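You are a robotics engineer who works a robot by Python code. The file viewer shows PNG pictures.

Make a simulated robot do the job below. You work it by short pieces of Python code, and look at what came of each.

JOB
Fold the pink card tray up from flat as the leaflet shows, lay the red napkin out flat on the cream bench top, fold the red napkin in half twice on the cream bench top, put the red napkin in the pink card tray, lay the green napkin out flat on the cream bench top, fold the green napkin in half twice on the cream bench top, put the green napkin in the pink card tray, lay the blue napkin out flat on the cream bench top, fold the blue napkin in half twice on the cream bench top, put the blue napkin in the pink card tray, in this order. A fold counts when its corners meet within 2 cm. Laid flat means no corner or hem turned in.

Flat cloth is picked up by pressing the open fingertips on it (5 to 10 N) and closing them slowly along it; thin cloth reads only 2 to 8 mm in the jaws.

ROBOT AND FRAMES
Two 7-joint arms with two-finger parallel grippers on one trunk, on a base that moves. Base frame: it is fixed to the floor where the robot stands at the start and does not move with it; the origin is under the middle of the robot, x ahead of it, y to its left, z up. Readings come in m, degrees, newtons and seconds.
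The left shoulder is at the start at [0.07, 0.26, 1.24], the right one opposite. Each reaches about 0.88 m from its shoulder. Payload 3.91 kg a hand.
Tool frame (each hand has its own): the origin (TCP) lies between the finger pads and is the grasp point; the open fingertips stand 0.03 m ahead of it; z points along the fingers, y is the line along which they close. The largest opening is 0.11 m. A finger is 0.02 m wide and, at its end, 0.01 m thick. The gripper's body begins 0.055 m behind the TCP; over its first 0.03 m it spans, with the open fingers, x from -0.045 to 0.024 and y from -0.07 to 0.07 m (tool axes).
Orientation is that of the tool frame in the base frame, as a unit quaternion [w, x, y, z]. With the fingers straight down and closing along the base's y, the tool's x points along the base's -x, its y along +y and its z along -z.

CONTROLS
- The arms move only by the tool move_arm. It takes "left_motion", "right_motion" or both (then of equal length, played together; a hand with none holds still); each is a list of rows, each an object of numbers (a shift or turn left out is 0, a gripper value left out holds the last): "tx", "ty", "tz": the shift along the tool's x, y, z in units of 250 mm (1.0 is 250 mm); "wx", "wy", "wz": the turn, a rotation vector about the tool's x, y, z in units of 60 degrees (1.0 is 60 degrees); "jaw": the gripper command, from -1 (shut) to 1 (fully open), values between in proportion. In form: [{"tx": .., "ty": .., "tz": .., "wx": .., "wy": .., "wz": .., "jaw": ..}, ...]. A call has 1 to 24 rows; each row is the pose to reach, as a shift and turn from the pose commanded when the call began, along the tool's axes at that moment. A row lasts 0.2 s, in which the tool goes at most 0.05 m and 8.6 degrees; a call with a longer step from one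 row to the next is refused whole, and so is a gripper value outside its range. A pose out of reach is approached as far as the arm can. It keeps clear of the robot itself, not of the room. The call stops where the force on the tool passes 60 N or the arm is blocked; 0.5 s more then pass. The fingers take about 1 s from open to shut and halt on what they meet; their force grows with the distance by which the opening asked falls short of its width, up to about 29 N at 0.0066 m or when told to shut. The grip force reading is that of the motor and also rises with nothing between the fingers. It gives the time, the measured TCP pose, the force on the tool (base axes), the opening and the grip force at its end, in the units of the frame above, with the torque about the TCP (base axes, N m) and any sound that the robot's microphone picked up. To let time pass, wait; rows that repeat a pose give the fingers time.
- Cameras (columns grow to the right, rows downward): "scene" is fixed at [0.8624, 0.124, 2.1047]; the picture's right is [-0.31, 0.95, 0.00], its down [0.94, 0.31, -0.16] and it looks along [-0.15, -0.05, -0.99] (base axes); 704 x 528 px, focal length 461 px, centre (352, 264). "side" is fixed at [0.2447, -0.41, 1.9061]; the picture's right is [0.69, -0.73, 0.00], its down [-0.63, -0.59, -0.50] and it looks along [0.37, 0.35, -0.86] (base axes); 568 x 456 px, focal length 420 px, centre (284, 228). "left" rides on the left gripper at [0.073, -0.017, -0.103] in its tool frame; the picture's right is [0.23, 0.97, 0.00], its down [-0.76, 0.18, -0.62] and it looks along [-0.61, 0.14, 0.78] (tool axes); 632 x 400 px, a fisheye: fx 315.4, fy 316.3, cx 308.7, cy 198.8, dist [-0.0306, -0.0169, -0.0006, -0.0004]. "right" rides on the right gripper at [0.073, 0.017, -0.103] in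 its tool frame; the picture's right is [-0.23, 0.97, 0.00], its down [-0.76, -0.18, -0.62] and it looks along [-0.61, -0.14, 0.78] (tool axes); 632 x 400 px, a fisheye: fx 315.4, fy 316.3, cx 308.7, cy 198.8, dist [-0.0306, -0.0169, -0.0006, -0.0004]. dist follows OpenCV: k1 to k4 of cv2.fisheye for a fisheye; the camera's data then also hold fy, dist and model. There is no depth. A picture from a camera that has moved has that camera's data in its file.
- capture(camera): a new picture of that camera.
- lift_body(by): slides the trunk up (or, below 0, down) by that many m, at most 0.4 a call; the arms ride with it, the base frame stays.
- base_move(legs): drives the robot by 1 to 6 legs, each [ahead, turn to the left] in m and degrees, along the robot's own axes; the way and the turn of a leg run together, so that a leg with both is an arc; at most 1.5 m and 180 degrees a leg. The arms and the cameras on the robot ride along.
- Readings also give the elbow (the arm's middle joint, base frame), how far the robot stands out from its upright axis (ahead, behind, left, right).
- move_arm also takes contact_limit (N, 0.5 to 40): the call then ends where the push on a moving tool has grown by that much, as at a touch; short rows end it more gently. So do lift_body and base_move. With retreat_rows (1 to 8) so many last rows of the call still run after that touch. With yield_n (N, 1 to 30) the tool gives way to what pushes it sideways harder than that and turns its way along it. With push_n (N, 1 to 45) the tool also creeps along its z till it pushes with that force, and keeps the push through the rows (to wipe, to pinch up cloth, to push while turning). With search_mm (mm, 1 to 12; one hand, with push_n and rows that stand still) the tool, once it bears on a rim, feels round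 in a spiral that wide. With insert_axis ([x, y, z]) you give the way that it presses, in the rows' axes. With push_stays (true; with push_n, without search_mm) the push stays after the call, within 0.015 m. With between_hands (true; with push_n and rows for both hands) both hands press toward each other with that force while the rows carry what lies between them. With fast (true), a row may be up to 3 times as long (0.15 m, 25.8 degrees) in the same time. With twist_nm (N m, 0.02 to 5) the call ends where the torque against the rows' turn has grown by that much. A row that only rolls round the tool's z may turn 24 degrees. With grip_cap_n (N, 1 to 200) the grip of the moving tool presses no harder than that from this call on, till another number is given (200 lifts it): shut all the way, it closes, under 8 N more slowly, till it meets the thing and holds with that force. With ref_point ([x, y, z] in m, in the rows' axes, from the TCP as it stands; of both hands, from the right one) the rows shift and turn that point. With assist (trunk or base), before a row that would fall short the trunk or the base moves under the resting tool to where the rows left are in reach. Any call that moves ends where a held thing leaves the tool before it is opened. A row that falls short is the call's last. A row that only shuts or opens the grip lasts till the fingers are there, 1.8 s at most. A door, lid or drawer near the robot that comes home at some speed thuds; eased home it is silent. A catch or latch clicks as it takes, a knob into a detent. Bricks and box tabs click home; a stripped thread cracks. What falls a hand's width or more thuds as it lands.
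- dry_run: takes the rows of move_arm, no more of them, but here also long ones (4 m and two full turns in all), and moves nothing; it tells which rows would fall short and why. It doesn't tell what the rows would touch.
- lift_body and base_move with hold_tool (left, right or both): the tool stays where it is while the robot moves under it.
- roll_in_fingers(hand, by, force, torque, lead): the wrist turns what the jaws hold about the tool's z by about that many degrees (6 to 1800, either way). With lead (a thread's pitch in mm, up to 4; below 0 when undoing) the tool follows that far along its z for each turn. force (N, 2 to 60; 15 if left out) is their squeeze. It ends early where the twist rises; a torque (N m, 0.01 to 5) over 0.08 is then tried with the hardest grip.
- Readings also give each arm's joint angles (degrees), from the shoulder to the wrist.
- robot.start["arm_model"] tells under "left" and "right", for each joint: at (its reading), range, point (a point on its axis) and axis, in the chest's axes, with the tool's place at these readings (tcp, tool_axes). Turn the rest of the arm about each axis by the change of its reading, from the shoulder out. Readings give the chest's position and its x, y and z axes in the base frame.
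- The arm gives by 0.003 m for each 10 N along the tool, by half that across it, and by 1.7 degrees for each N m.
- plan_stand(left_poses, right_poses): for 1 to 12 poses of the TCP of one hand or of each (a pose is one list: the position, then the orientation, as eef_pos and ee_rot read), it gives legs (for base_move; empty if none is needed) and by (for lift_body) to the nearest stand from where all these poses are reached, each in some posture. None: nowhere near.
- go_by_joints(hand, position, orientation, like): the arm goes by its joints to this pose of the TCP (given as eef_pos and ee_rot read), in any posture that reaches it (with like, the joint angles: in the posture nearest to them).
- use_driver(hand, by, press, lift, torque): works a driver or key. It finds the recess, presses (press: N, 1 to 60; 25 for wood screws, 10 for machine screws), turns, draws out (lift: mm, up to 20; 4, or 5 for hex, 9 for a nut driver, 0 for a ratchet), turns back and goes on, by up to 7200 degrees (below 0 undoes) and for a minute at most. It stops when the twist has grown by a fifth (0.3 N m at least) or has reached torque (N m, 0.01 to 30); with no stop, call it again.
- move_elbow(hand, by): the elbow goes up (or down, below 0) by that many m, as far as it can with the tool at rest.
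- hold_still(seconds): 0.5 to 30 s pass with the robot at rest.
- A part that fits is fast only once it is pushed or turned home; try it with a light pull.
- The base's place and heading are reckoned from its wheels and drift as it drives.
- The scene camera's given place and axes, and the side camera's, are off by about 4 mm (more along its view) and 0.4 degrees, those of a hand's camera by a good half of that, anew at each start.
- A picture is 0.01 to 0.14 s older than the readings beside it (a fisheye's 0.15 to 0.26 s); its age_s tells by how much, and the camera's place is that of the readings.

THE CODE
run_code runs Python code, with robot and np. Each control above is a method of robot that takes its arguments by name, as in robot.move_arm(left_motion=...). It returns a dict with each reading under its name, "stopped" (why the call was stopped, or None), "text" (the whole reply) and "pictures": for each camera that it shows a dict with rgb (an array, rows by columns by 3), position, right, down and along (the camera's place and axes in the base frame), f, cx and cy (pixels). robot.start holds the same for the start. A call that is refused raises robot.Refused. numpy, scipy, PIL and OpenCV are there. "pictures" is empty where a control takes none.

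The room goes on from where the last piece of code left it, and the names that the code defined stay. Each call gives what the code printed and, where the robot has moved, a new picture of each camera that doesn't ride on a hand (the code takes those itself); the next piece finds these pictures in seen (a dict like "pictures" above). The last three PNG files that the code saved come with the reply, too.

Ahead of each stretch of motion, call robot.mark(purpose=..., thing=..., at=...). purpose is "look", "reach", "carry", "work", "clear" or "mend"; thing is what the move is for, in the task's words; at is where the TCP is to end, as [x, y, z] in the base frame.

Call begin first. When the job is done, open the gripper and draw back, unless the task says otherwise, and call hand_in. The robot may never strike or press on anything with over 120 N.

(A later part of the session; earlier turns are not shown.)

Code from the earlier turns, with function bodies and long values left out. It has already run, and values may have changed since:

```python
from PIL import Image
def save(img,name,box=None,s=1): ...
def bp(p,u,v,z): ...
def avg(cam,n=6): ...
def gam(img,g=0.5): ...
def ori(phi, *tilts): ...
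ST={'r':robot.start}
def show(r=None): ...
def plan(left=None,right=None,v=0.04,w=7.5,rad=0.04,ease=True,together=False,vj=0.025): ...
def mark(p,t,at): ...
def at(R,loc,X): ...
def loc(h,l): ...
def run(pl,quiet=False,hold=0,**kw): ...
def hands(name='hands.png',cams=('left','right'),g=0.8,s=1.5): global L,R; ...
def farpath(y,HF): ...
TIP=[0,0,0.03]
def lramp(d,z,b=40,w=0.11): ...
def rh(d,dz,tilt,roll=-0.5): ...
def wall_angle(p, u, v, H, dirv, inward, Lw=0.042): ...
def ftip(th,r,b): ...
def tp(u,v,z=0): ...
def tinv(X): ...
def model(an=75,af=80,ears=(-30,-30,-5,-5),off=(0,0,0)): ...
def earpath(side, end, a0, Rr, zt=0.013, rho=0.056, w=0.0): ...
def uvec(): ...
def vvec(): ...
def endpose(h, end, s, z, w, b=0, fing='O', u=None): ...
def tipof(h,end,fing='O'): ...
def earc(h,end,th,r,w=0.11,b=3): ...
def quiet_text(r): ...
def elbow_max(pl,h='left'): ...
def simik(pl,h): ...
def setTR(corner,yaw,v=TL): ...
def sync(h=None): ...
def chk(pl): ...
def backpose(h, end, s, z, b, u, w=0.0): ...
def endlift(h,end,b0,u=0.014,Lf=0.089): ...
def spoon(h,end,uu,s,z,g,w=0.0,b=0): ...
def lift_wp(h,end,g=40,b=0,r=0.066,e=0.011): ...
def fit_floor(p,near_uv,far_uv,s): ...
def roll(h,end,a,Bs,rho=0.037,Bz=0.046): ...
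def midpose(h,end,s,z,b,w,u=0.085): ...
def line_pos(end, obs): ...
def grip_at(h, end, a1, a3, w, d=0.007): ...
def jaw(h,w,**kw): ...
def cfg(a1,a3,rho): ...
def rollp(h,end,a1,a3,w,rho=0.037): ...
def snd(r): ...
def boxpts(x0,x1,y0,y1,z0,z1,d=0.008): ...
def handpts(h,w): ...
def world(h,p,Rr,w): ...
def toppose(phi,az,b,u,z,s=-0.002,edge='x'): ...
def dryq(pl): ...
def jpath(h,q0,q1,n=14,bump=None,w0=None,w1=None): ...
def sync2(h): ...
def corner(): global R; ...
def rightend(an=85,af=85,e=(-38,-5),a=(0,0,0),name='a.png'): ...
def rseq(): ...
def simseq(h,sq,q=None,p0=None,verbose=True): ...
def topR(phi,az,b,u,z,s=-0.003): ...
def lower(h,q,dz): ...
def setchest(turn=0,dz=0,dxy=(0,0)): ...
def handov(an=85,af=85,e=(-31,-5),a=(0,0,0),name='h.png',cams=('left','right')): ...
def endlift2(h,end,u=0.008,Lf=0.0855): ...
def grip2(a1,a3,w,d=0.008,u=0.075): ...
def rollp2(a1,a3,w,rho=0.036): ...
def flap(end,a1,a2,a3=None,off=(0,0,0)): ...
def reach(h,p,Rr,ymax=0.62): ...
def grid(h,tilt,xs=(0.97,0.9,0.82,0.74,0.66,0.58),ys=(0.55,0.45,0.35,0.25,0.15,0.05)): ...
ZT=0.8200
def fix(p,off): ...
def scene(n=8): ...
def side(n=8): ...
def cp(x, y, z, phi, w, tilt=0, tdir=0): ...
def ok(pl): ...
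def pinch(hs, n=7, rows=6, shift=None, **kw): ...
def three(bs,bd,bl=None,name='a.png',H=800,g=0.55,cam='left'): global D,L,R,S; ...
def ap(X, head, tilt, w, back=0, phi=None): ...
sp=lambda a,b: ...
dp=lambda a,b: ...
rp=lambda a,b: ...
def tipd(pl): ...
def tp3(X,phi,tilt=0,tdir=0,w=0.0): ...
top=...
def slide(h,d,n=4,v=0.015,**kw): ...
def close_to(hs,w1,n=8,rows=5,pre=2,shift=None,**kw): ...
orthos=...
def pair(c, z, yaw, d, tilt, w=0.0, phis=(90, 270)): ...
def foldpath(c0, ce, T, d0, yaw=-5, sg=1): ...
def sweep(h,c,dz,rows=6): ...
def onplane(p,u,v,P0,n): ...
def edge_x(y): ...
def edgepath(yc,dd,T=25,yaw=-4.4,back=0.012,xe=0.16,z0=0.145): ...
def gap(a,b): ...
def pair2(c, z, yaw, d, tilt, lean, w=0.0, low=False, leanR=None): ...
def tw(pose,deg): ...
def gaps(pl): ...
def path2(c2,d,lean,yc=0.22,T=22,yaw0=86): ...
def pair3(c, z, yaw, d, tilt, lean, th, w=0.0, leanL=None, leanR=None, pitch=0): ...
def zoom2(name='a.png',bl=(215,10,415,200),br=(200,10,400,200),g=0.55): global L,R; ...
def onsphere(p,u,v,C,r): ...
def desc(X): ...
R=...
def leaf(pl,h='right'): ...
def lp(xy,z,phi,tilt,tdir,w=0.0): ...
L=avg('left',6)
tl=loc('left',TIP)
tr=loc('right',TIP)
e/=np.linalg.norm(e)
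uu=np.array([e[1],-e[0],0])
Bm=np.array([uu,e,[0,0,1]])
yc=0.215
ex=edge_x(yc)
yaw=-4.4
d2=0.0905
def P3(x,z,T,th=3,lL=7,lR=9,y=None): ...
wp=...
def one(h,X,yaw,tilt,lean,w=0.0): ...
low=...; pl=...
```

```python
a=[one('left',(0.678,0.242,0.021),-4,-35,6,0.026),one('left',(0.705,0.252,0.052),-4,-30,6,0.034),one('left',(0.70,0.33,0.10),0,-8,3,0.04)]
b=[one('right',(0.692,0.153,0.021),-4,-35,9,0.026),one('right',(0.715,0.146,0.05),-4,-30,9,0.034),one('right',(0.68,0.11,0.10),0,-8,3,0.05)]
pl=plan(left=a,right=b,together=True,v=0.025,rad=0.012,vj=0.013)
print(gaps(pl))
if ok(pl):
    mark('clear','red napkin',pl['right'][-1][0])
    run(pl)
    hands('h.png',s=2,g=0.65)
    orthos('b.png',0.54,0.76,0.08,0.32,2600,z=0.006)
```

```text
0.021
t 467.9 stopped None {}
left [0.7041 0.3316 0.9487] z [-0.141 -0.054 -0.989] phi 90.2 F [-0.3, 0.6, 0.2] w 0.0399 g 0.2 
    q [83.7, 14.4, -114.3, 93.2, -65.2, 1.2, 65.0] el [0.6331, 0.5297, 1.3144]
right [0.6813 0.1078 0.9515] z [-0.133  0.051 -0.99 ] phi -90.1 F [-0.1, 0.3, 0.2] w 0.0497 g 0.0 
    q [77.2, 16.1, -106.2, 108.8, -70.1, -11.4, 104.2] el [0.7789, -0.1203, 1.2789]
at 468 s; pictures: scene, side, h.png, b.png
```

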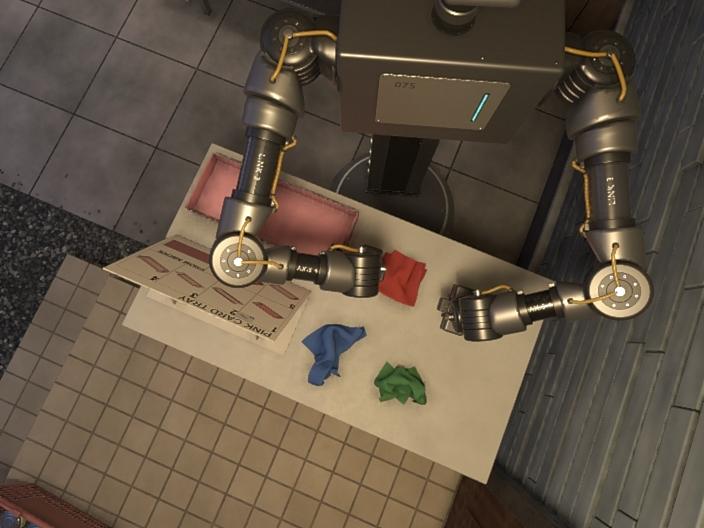

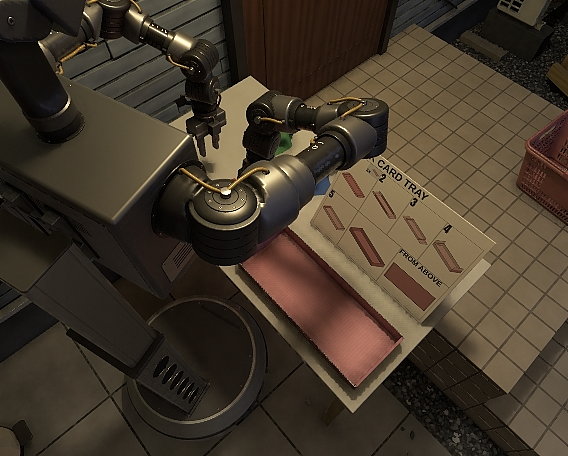

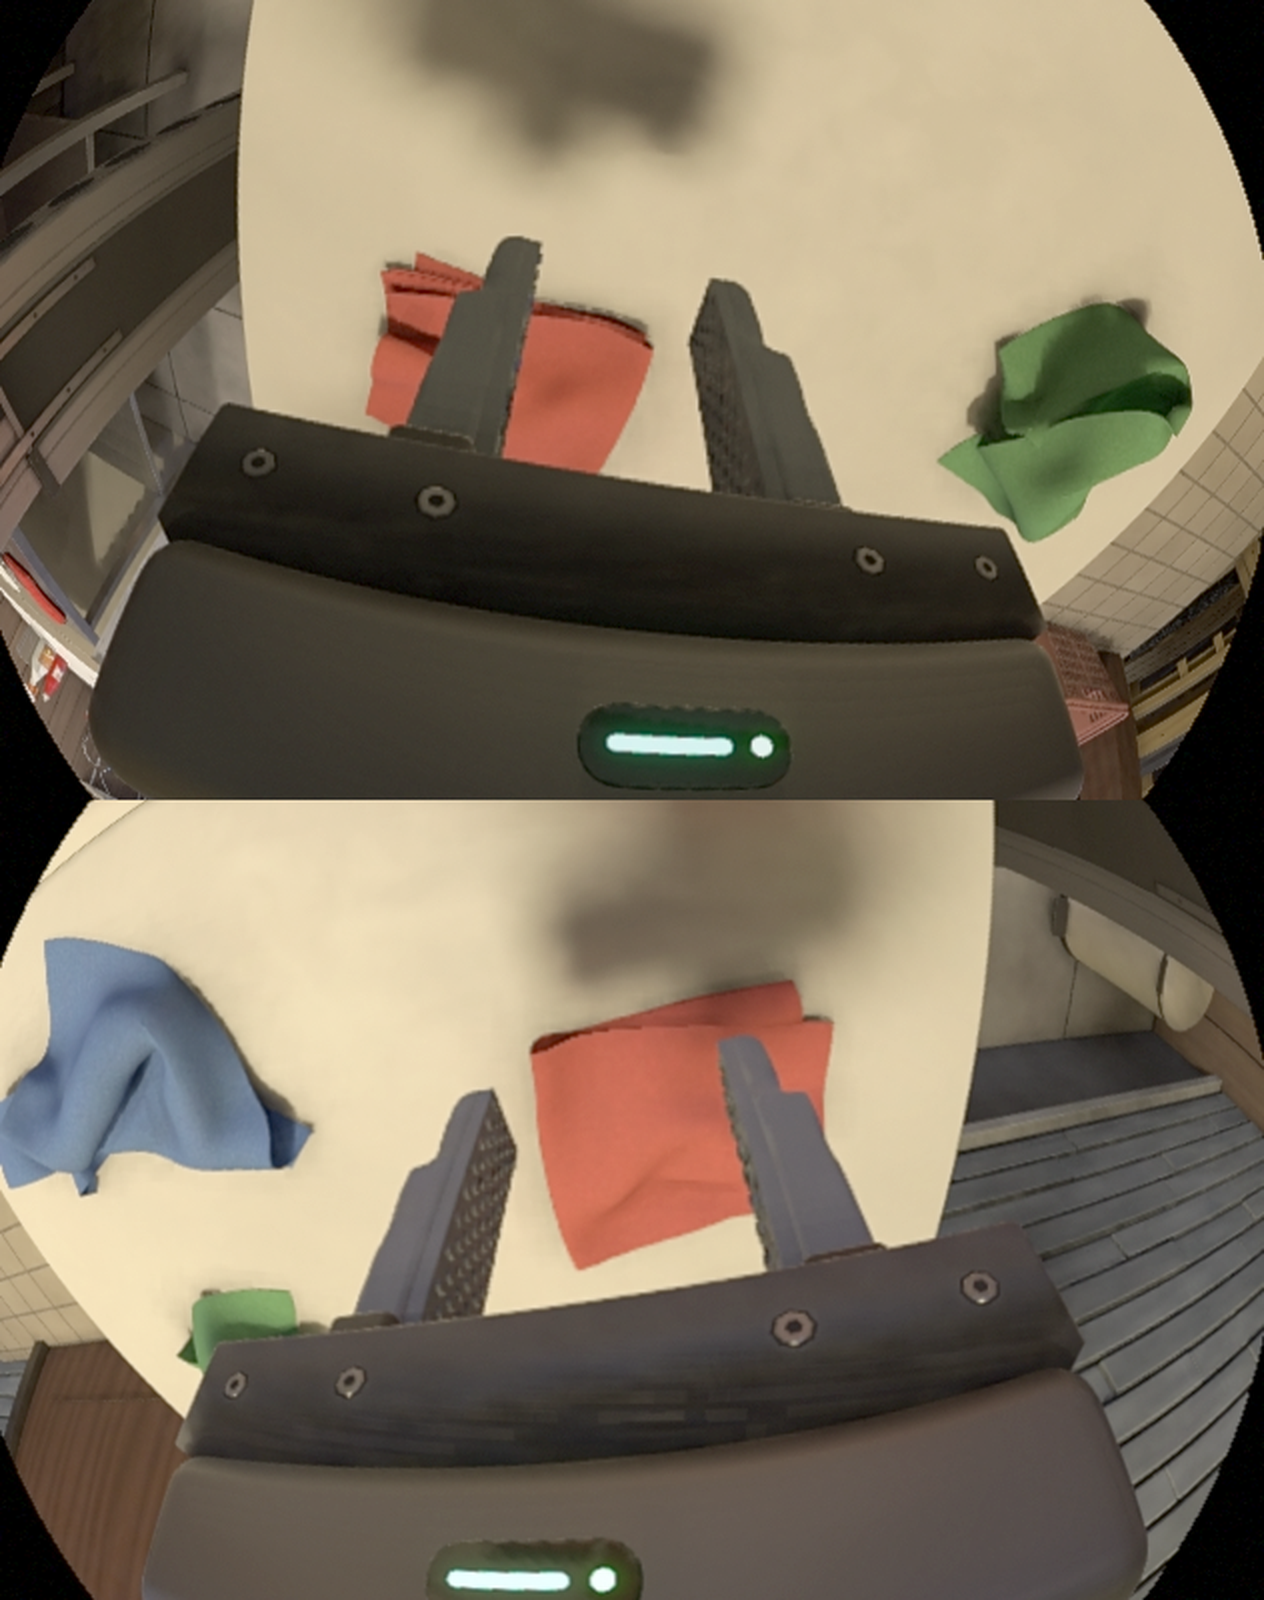

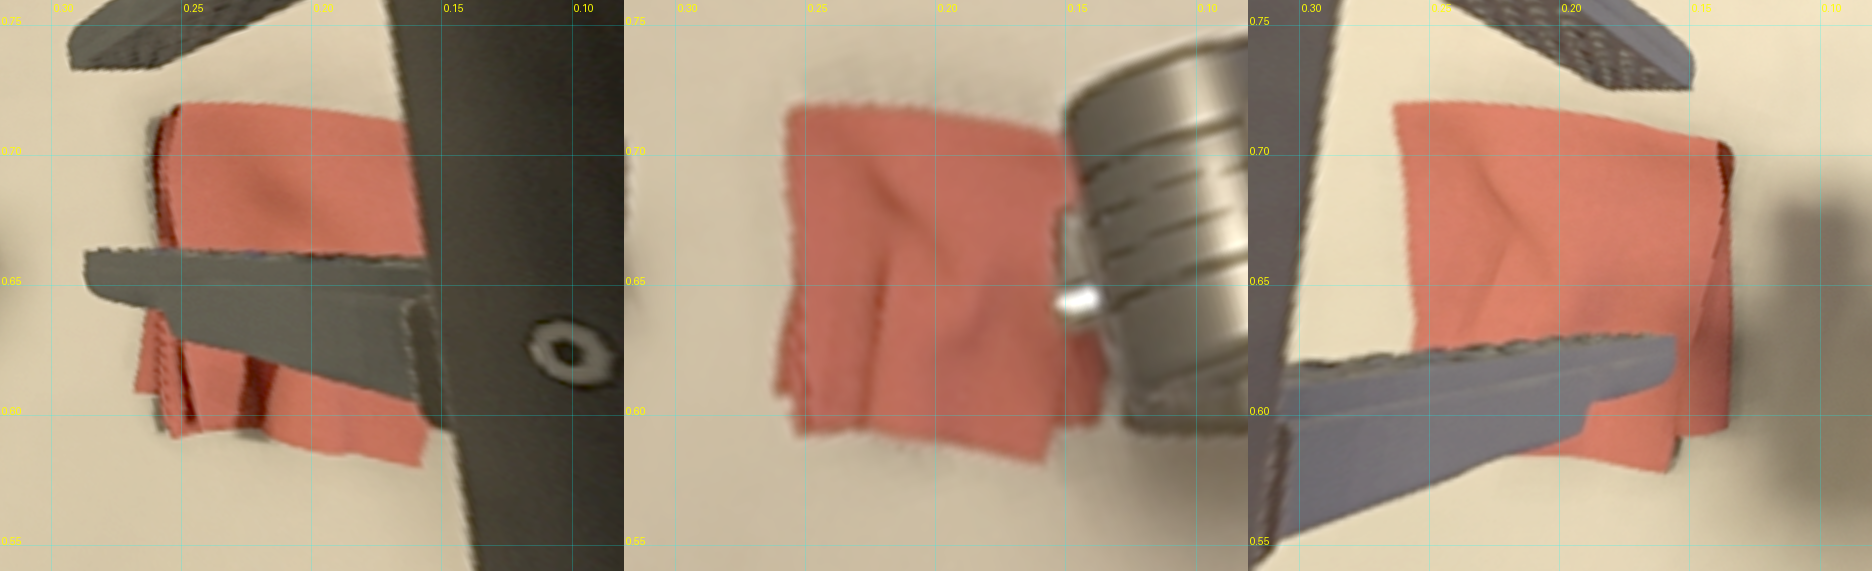

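```python
sync()
pl=plan(left=[cp(0.63,0.245,0.075,25,0.05),cp(0.6035,0.205,0.045,-7,0.054),cp(0.6035,0.205,0.012,-7,0.054)],right=[one('right',(0.69,0.06,0.105),0,-8,8,0.05)],v=0.028,rad=0.02)
print(gaps(pl))
if gaps(pl)>0.02 and ok(pl):
    mark('work','red napkin',pl['left'][-1][0])
    run(pl,quiet=True);print(ST['r']['left_contact_force'])
    close_to('left',0.082,n=4,rows=6,pre=7,shift={'left':[0.012,-0.004,0]})
    show()
    hands('h.png',s=2,g=0.65)
    orthos('b.png',0.54,0.76,0.08,0.32,2600,z=0.006)
```

```text
0.051
[0.0, -0.1, 0.5]
t 474.5 stopped None {}
left [0.6149 0.2004 0.8541] z [-0.004  0.    -1.   ] phi -7.3 F [-1.4, 0.3, 3.3] w 0.0817 g 0.1 
    q [73.5, -6.0, -127.0, 96.2, -56.5, -19.7, -9.2] el [0.6509, 0.398, 1.2467]
right [0.6952 0.057  0.9546] z [-0.143  0.139 -0.98 ] phi -91.1 F [0.4, -0.6, -0.1] w 0.0497 g 0.0 
    q [76.8, 28.2, -106.2, 114.2, -64.7, -12.5, 96.3] el [0.7763, -0.2003, 1.2807]
at 475 s; pictures: scene, side, h.png, b.png
```

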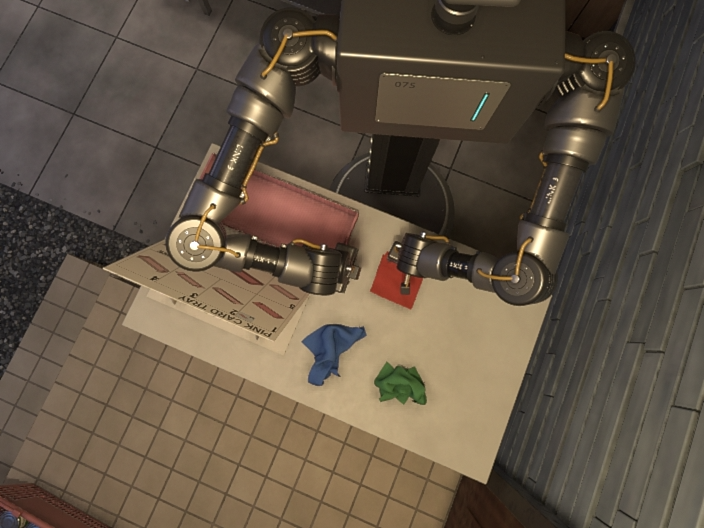

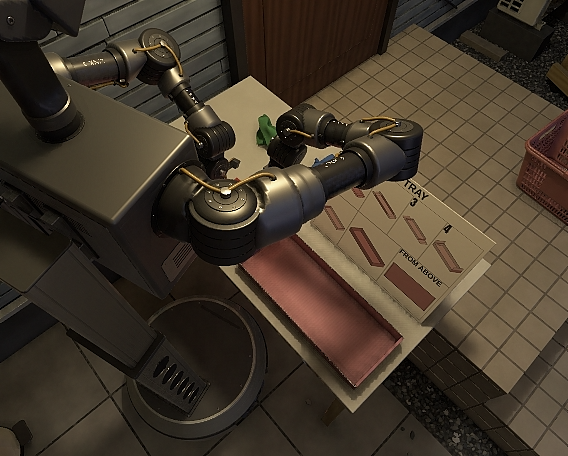

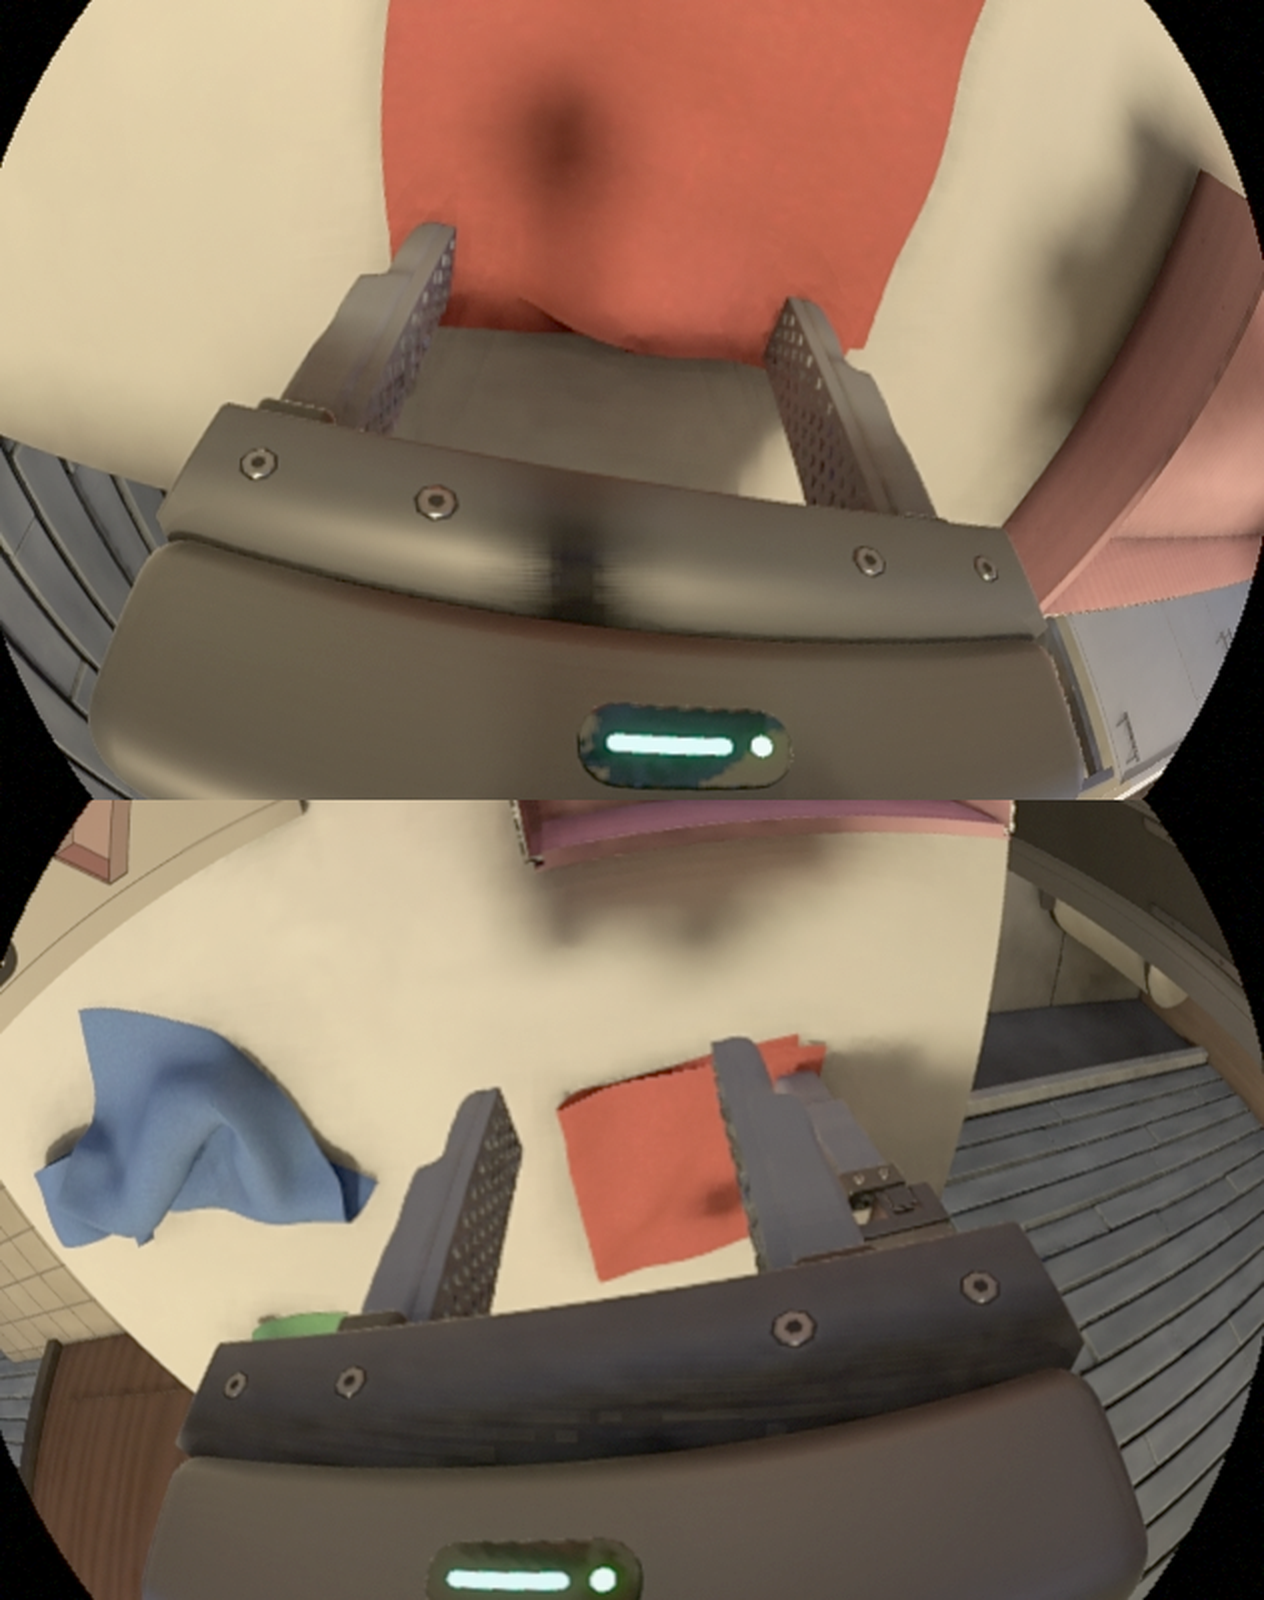

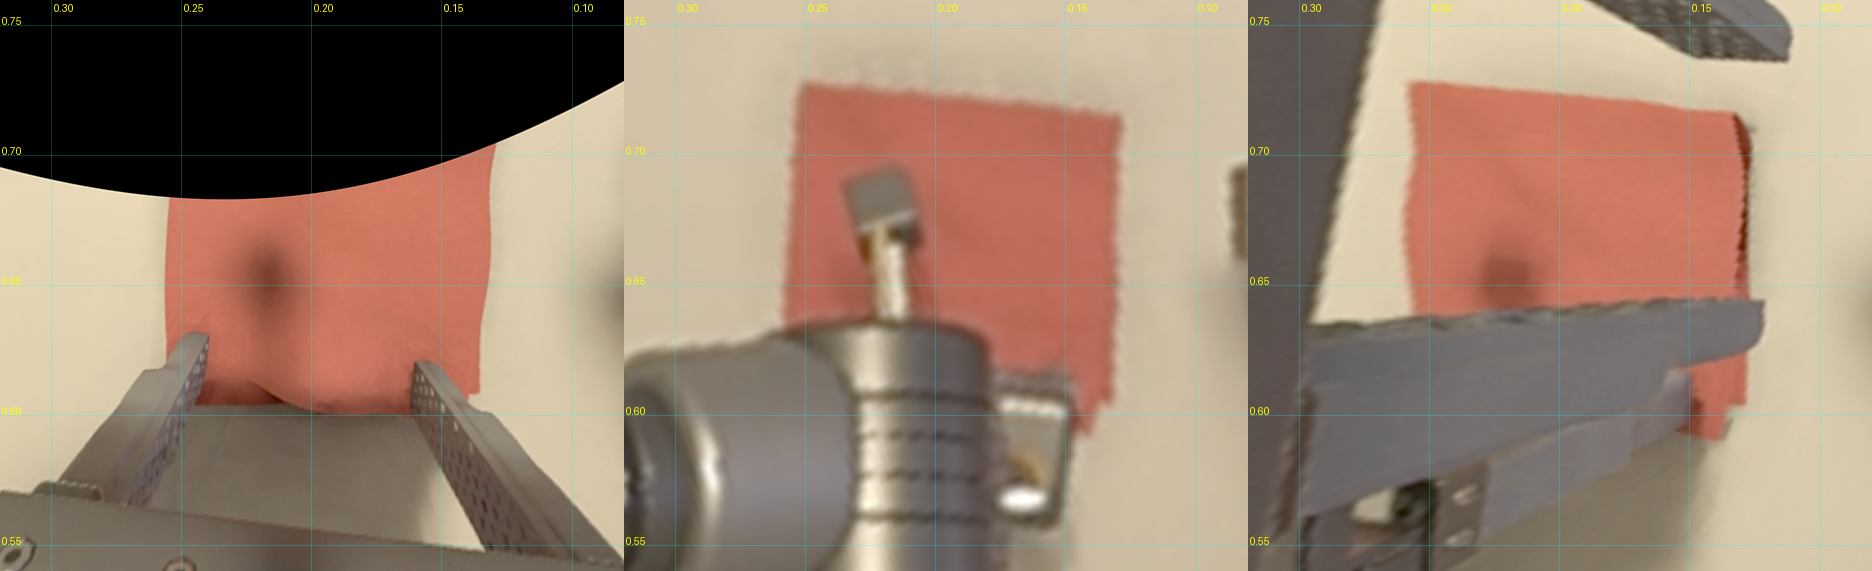

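```python
tl=loc('left',TIP)
pl=plan(left=[cp(tl[0],tl[1],0.04,-7,0.082),cp(0.64,0.30,0.075,62,0.07)],v=0.03,w=8.3,rad=0.02)
if ok(pl):
    mark('clear','red napkin',pl['left'][-1][0])
    run(pl)
    hands('h.png',s=2,g=0.65)
    orthos('b.png',0.56,0.76,0.10,0.30,3200,z=0.006)
```

```text
t 477.2 stopped None {}
left [0.6397 0.3006 0.9238] z [ 0.005  0.003 -1.   ] phi 62.3 F [-0.5, 0.6, 0.1] w 0.0707 g 0.1 
    q [79.3, 12.7, -115.8, 109.8, -66.6, -19.4, 54.3] el [0.6333, 0.5147, 1.2865]
right [0.6954 0.057  0.9544] z [-0.144  0.137 -0.98 ] phi -91.1 F [-0.5, -0.4, -0.3] w 0.0497 g 0.0 
    q [77.1, 28.3, -106.0, 114.6, -64.9, -12.3, 96.7] el [0.7756, -0.2008, 1.2828]
at 477 s; pictures: scene, side, h.png, b.png
```

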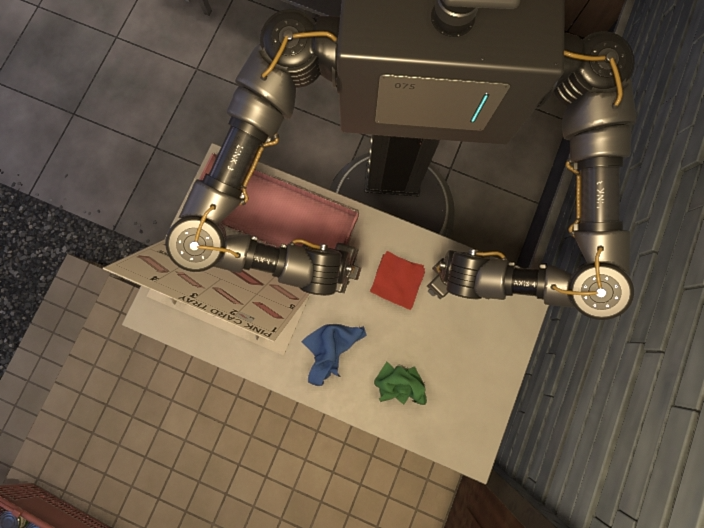

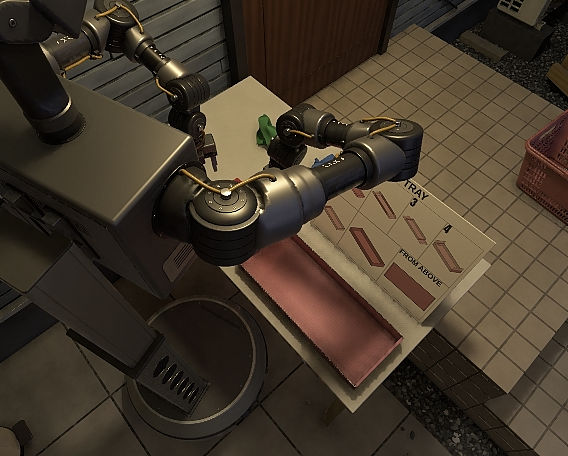

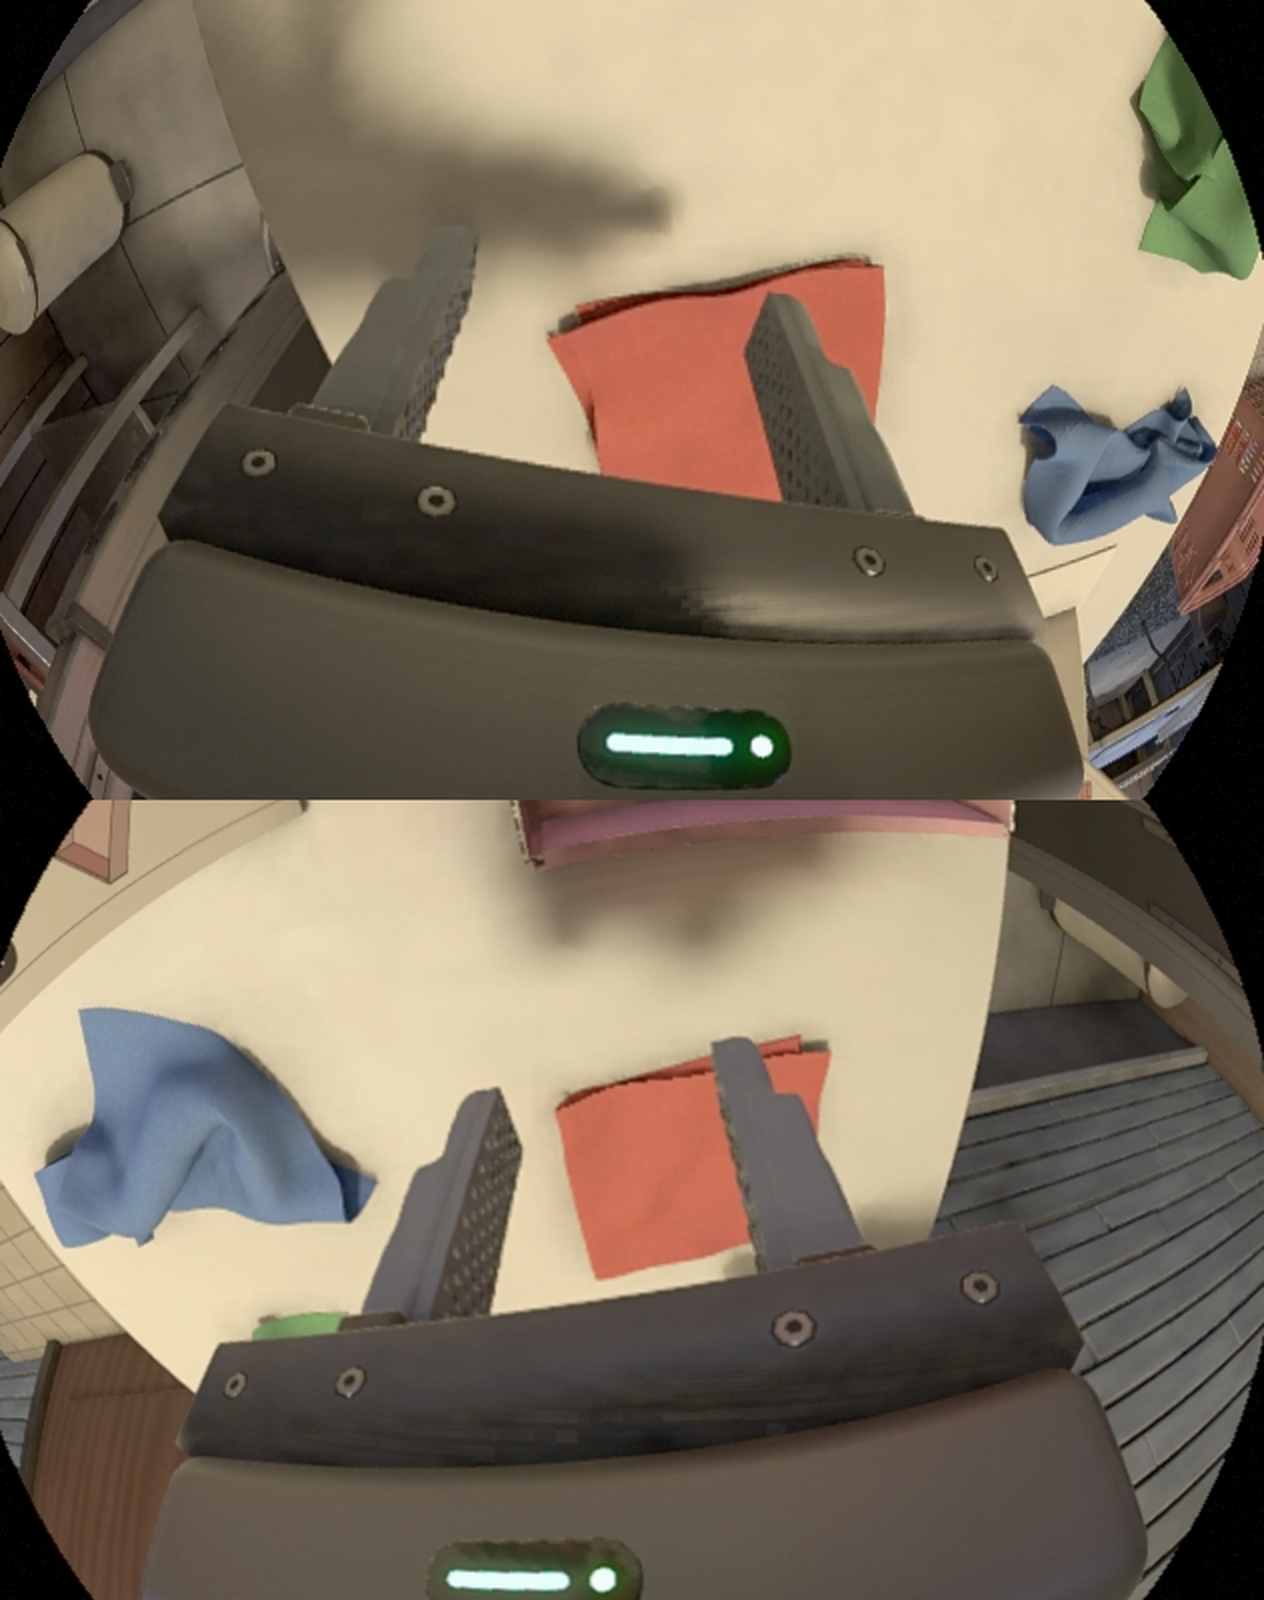

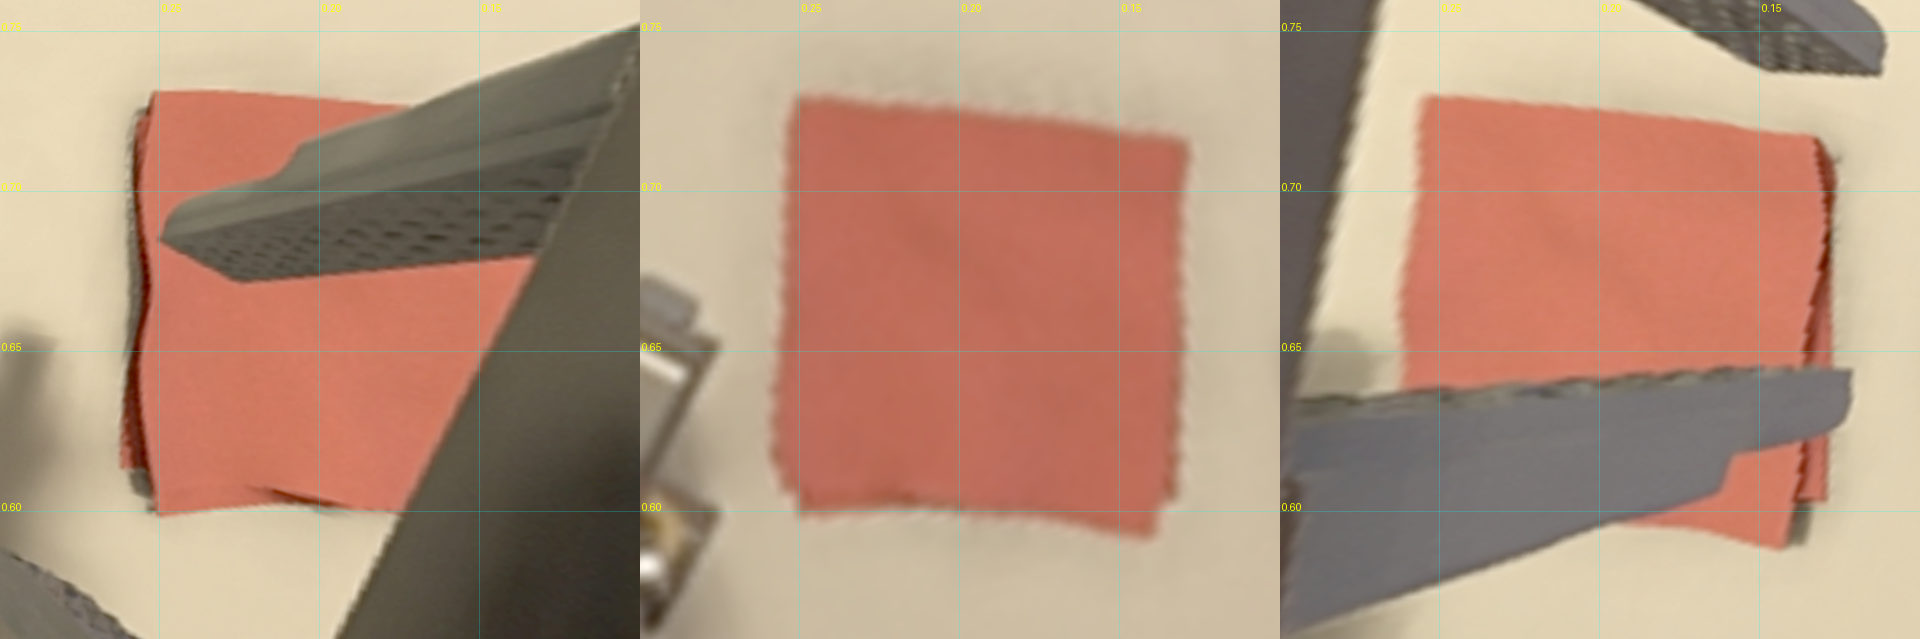

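```python
L=avg('left',10);R=avg('right',10);S=scene(16)
a=Image.fromarray(gam(L['rgb'],0.55)).crop((262,138,322,188)).resize((960,800),Image.BICUBIC)
b=Image.fromarray(gam(R['rgb'],0.55)).crop((372,105,432,155)).resize((960,800),Image.BICUBIC)
im=Image.new('RGB',(1920,800));im.paste(a,(0,0));im.paste(b,(960,0));im.save('a.png')
save(gam(S['rgb'],0.6),'b.png',(365,243,435,315),14)
print(L['position'],R['position'])
```

```text
[0.6574 0.3721 1.0288] [ 0.6916 -0.0293  1.0482]
at 477 s; pictures: a.png, b.png
```

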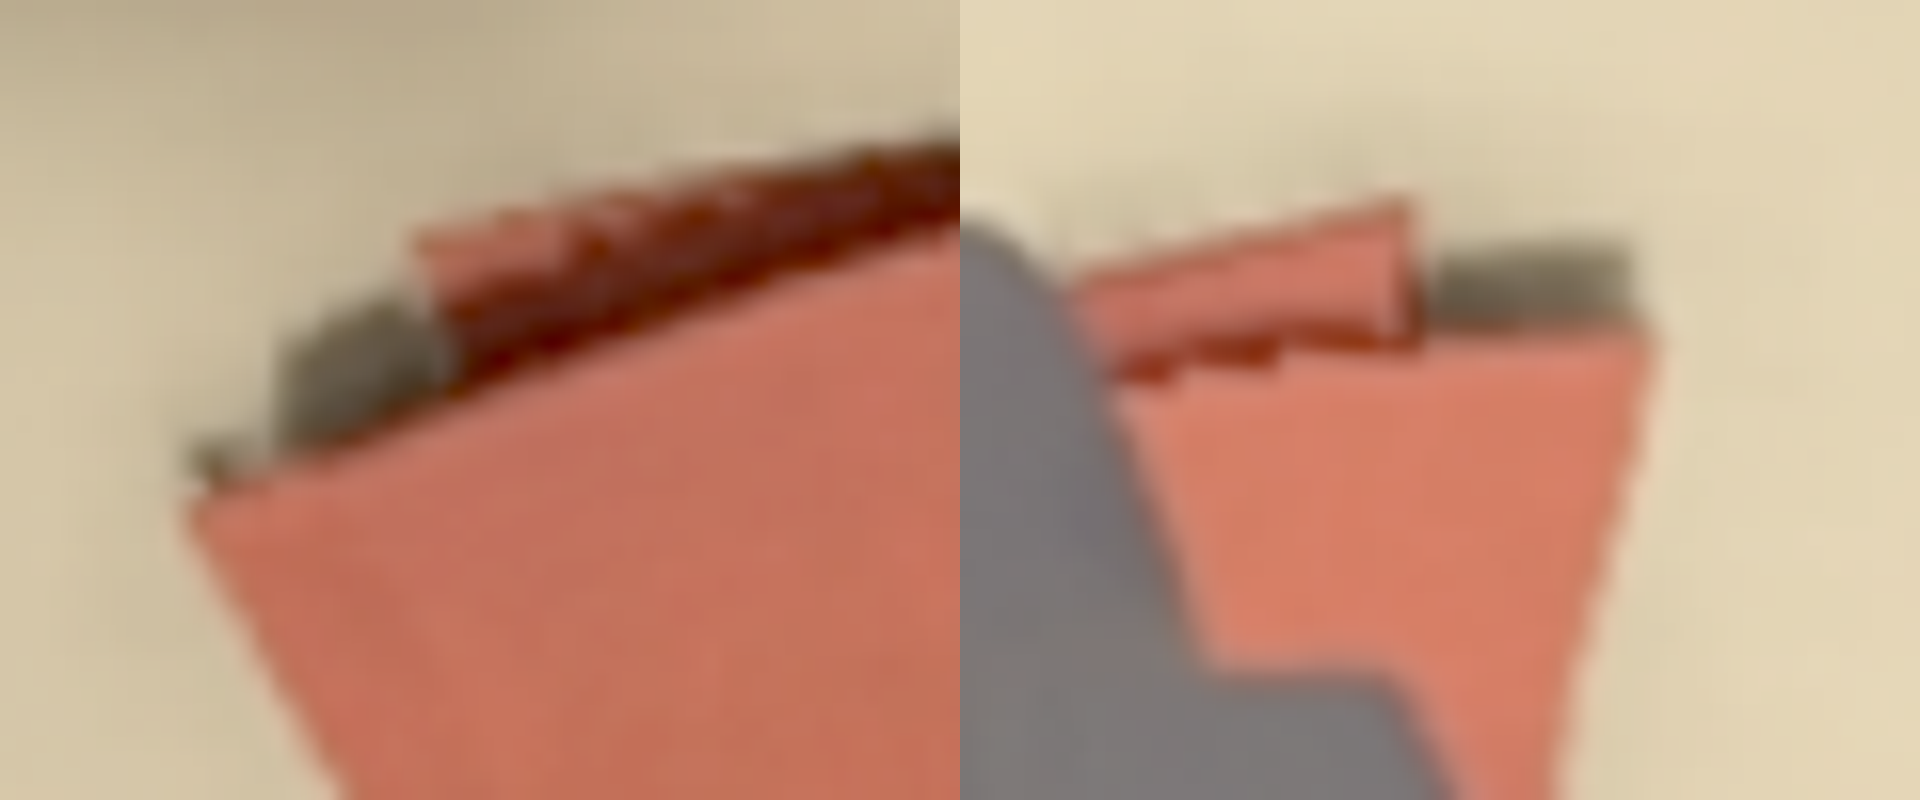

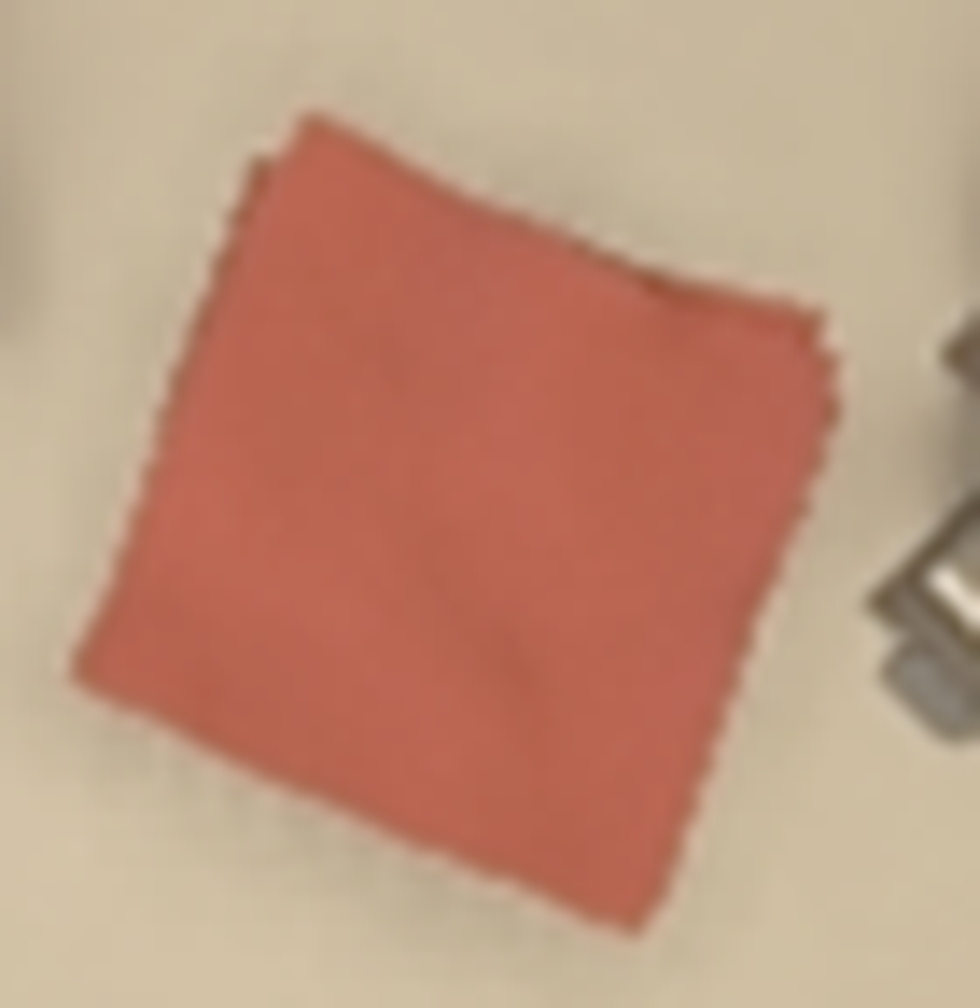

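```python
P4=bp(L,287.6,152.8,ZT+0.0012)
for z in (0.0045,0.008,0.012):
    P1=bp(L,273.2,169.9,ZT+z);print(z,P1,P4,np.linalg.norm(P1-P4).round(4),np.linalg.norm((P1-P4)[:2]).round(4))
print('shadows',bp(L,273.5,165.5,ZT),bp(L,279,159,ZT))
B_=bp(R,400.4,117.2,ZT+0.002)
for z in (0.006,0.01):
    A_=bp(R,415.7,125.5,ZT+z);print(A_,B_,np.linalg.norm(A_-B_).round(4))
top('a.png',0.42,0.80,-0.47,0.10,2400,z=0.042)
```

```text
0.0045 [0.598  0.2499 0.8245] [0.6125 0.2598 0.8212] 0.0179 0.0176
0.008 [0.599 0.252 0.828] [0.6125 0.2598 0.8212] 0.017 0.0156
0.012 [0.6001 0.2544 0.832 ] [0.6125 0.2598 0.8212] 0.0173 0.0135
shadows [0.5982 0.2511 0.82  ] [0.6042 0.2556 0.82  ]
[0.5879 0.1424 0.826 ] [0.6014 0.1319 0.822 ] 0.0177
[0.5897 0.1394 0.83  ] [0.6014 0.1319 0.822 ] 0.016
at 477 s; pictures: a.png
```

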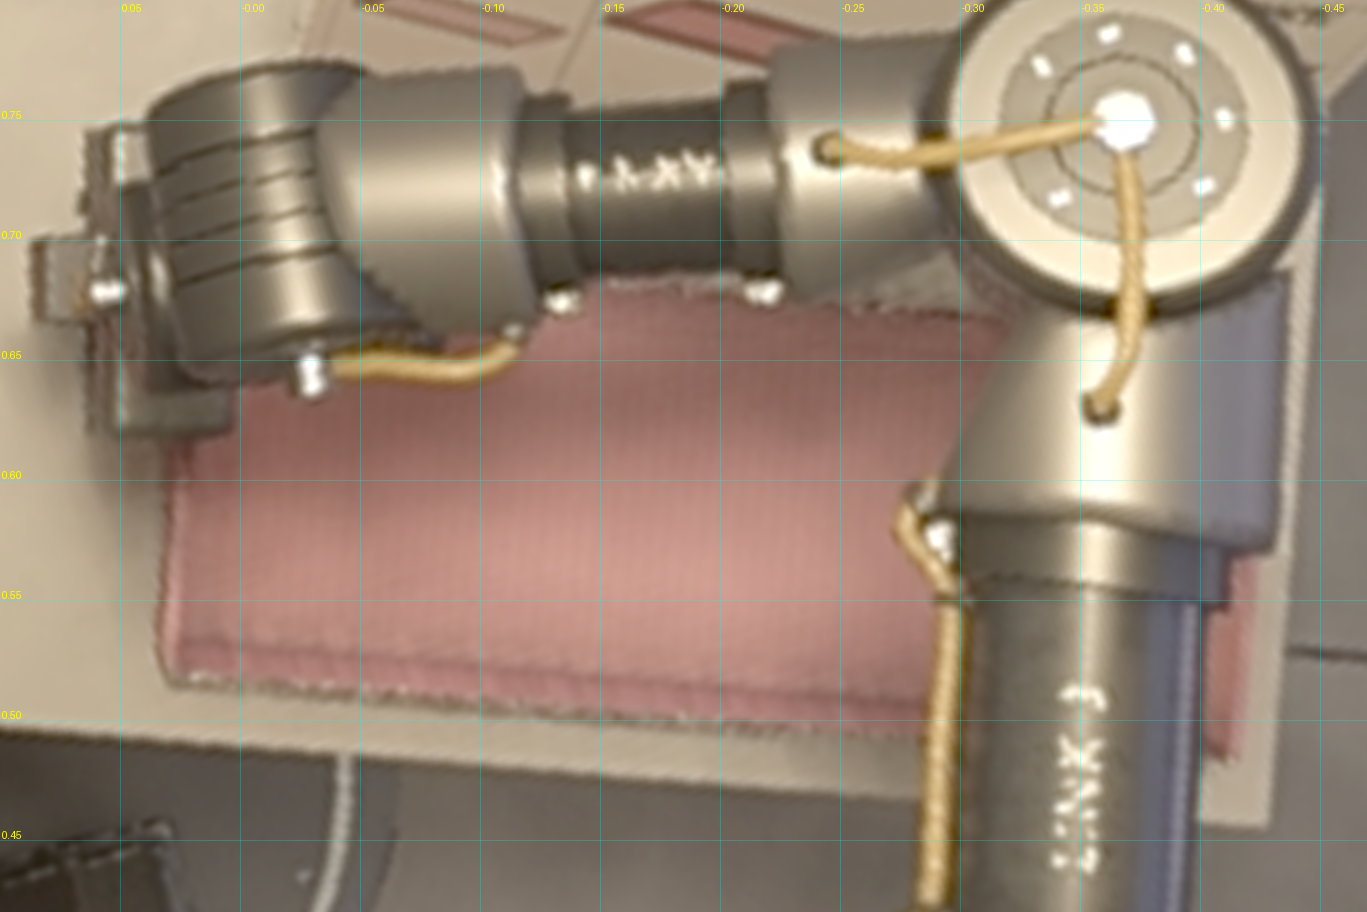

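```python
sync()
cs=np.array([0.665,0.193]);slot=np.array([0.580,-0.335])
chk=plan(right=[cp(0.675,0.15,0.08,320,0.064),cp(*cs,0.012,355,0.064),cp(0.65,0.15,0.11,355,0),cp(0.585,-0.30,0.11,355,0),cp(*slot,0.005,355,0),cp(*slot,0.005,355,0.075),cp(*slot,0.09,355,0.075)])
print(dryq(chk)[:200],leaf(chk),simik(chk,'right')[1])
pl=plan(right=[cp(0.675,0.16,0.075,328,0.064),cp(*cs,0.04,355,0.064),cp(*cs,0.011,355,0.064)],left=[cp(0.70,0.40,0.11,62,0.05)],v=0.028,w=8,rad=0.02)
print(gaps(pl))
if gaps(pl)>0.03 and ok(pl):
    mark('reach','red napkin',pl['right'][-1][0])
    run(pl,quiet=True)
    pinch('right',n=7,rows=8)
    show()
    hands('h.png',s=2,g=0.65)
    orthos('b.png',0.56,0.76,0.10,0.30,3200,z=0.006)
```

```text
every row is in reach 0.158 [  79.   95. -128.  129.  -48.  -28.  -48.]
0.059
t 484.8 stopped None {}
left [0.6993 0.4003 0.9595] z [-0.003 -0.002 -1.   ] phi 62.1 F [-0.3, 0.7, -0.2] w 0.0509 g 0.0 
    q [86.3, 24.6, -115.9, 102.8, -63.8, -9.0, 35.6] el [0.6057, 0.5857, 1.3349]
right [0.6655 0.1927 0.852 ] z [ 0.002  0.006 -1.   ] phi -5.5 F [0.9, 0.9, 5.7] w 0.0021 g 29.2 
    q [72.2, -4.4, -121.4, 86.9, -59.0, -16.5, 20.7] el [0.7404, 0.0051, 1.2385]
at 485 s; pictures: scene, side, h.png, b.png
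```

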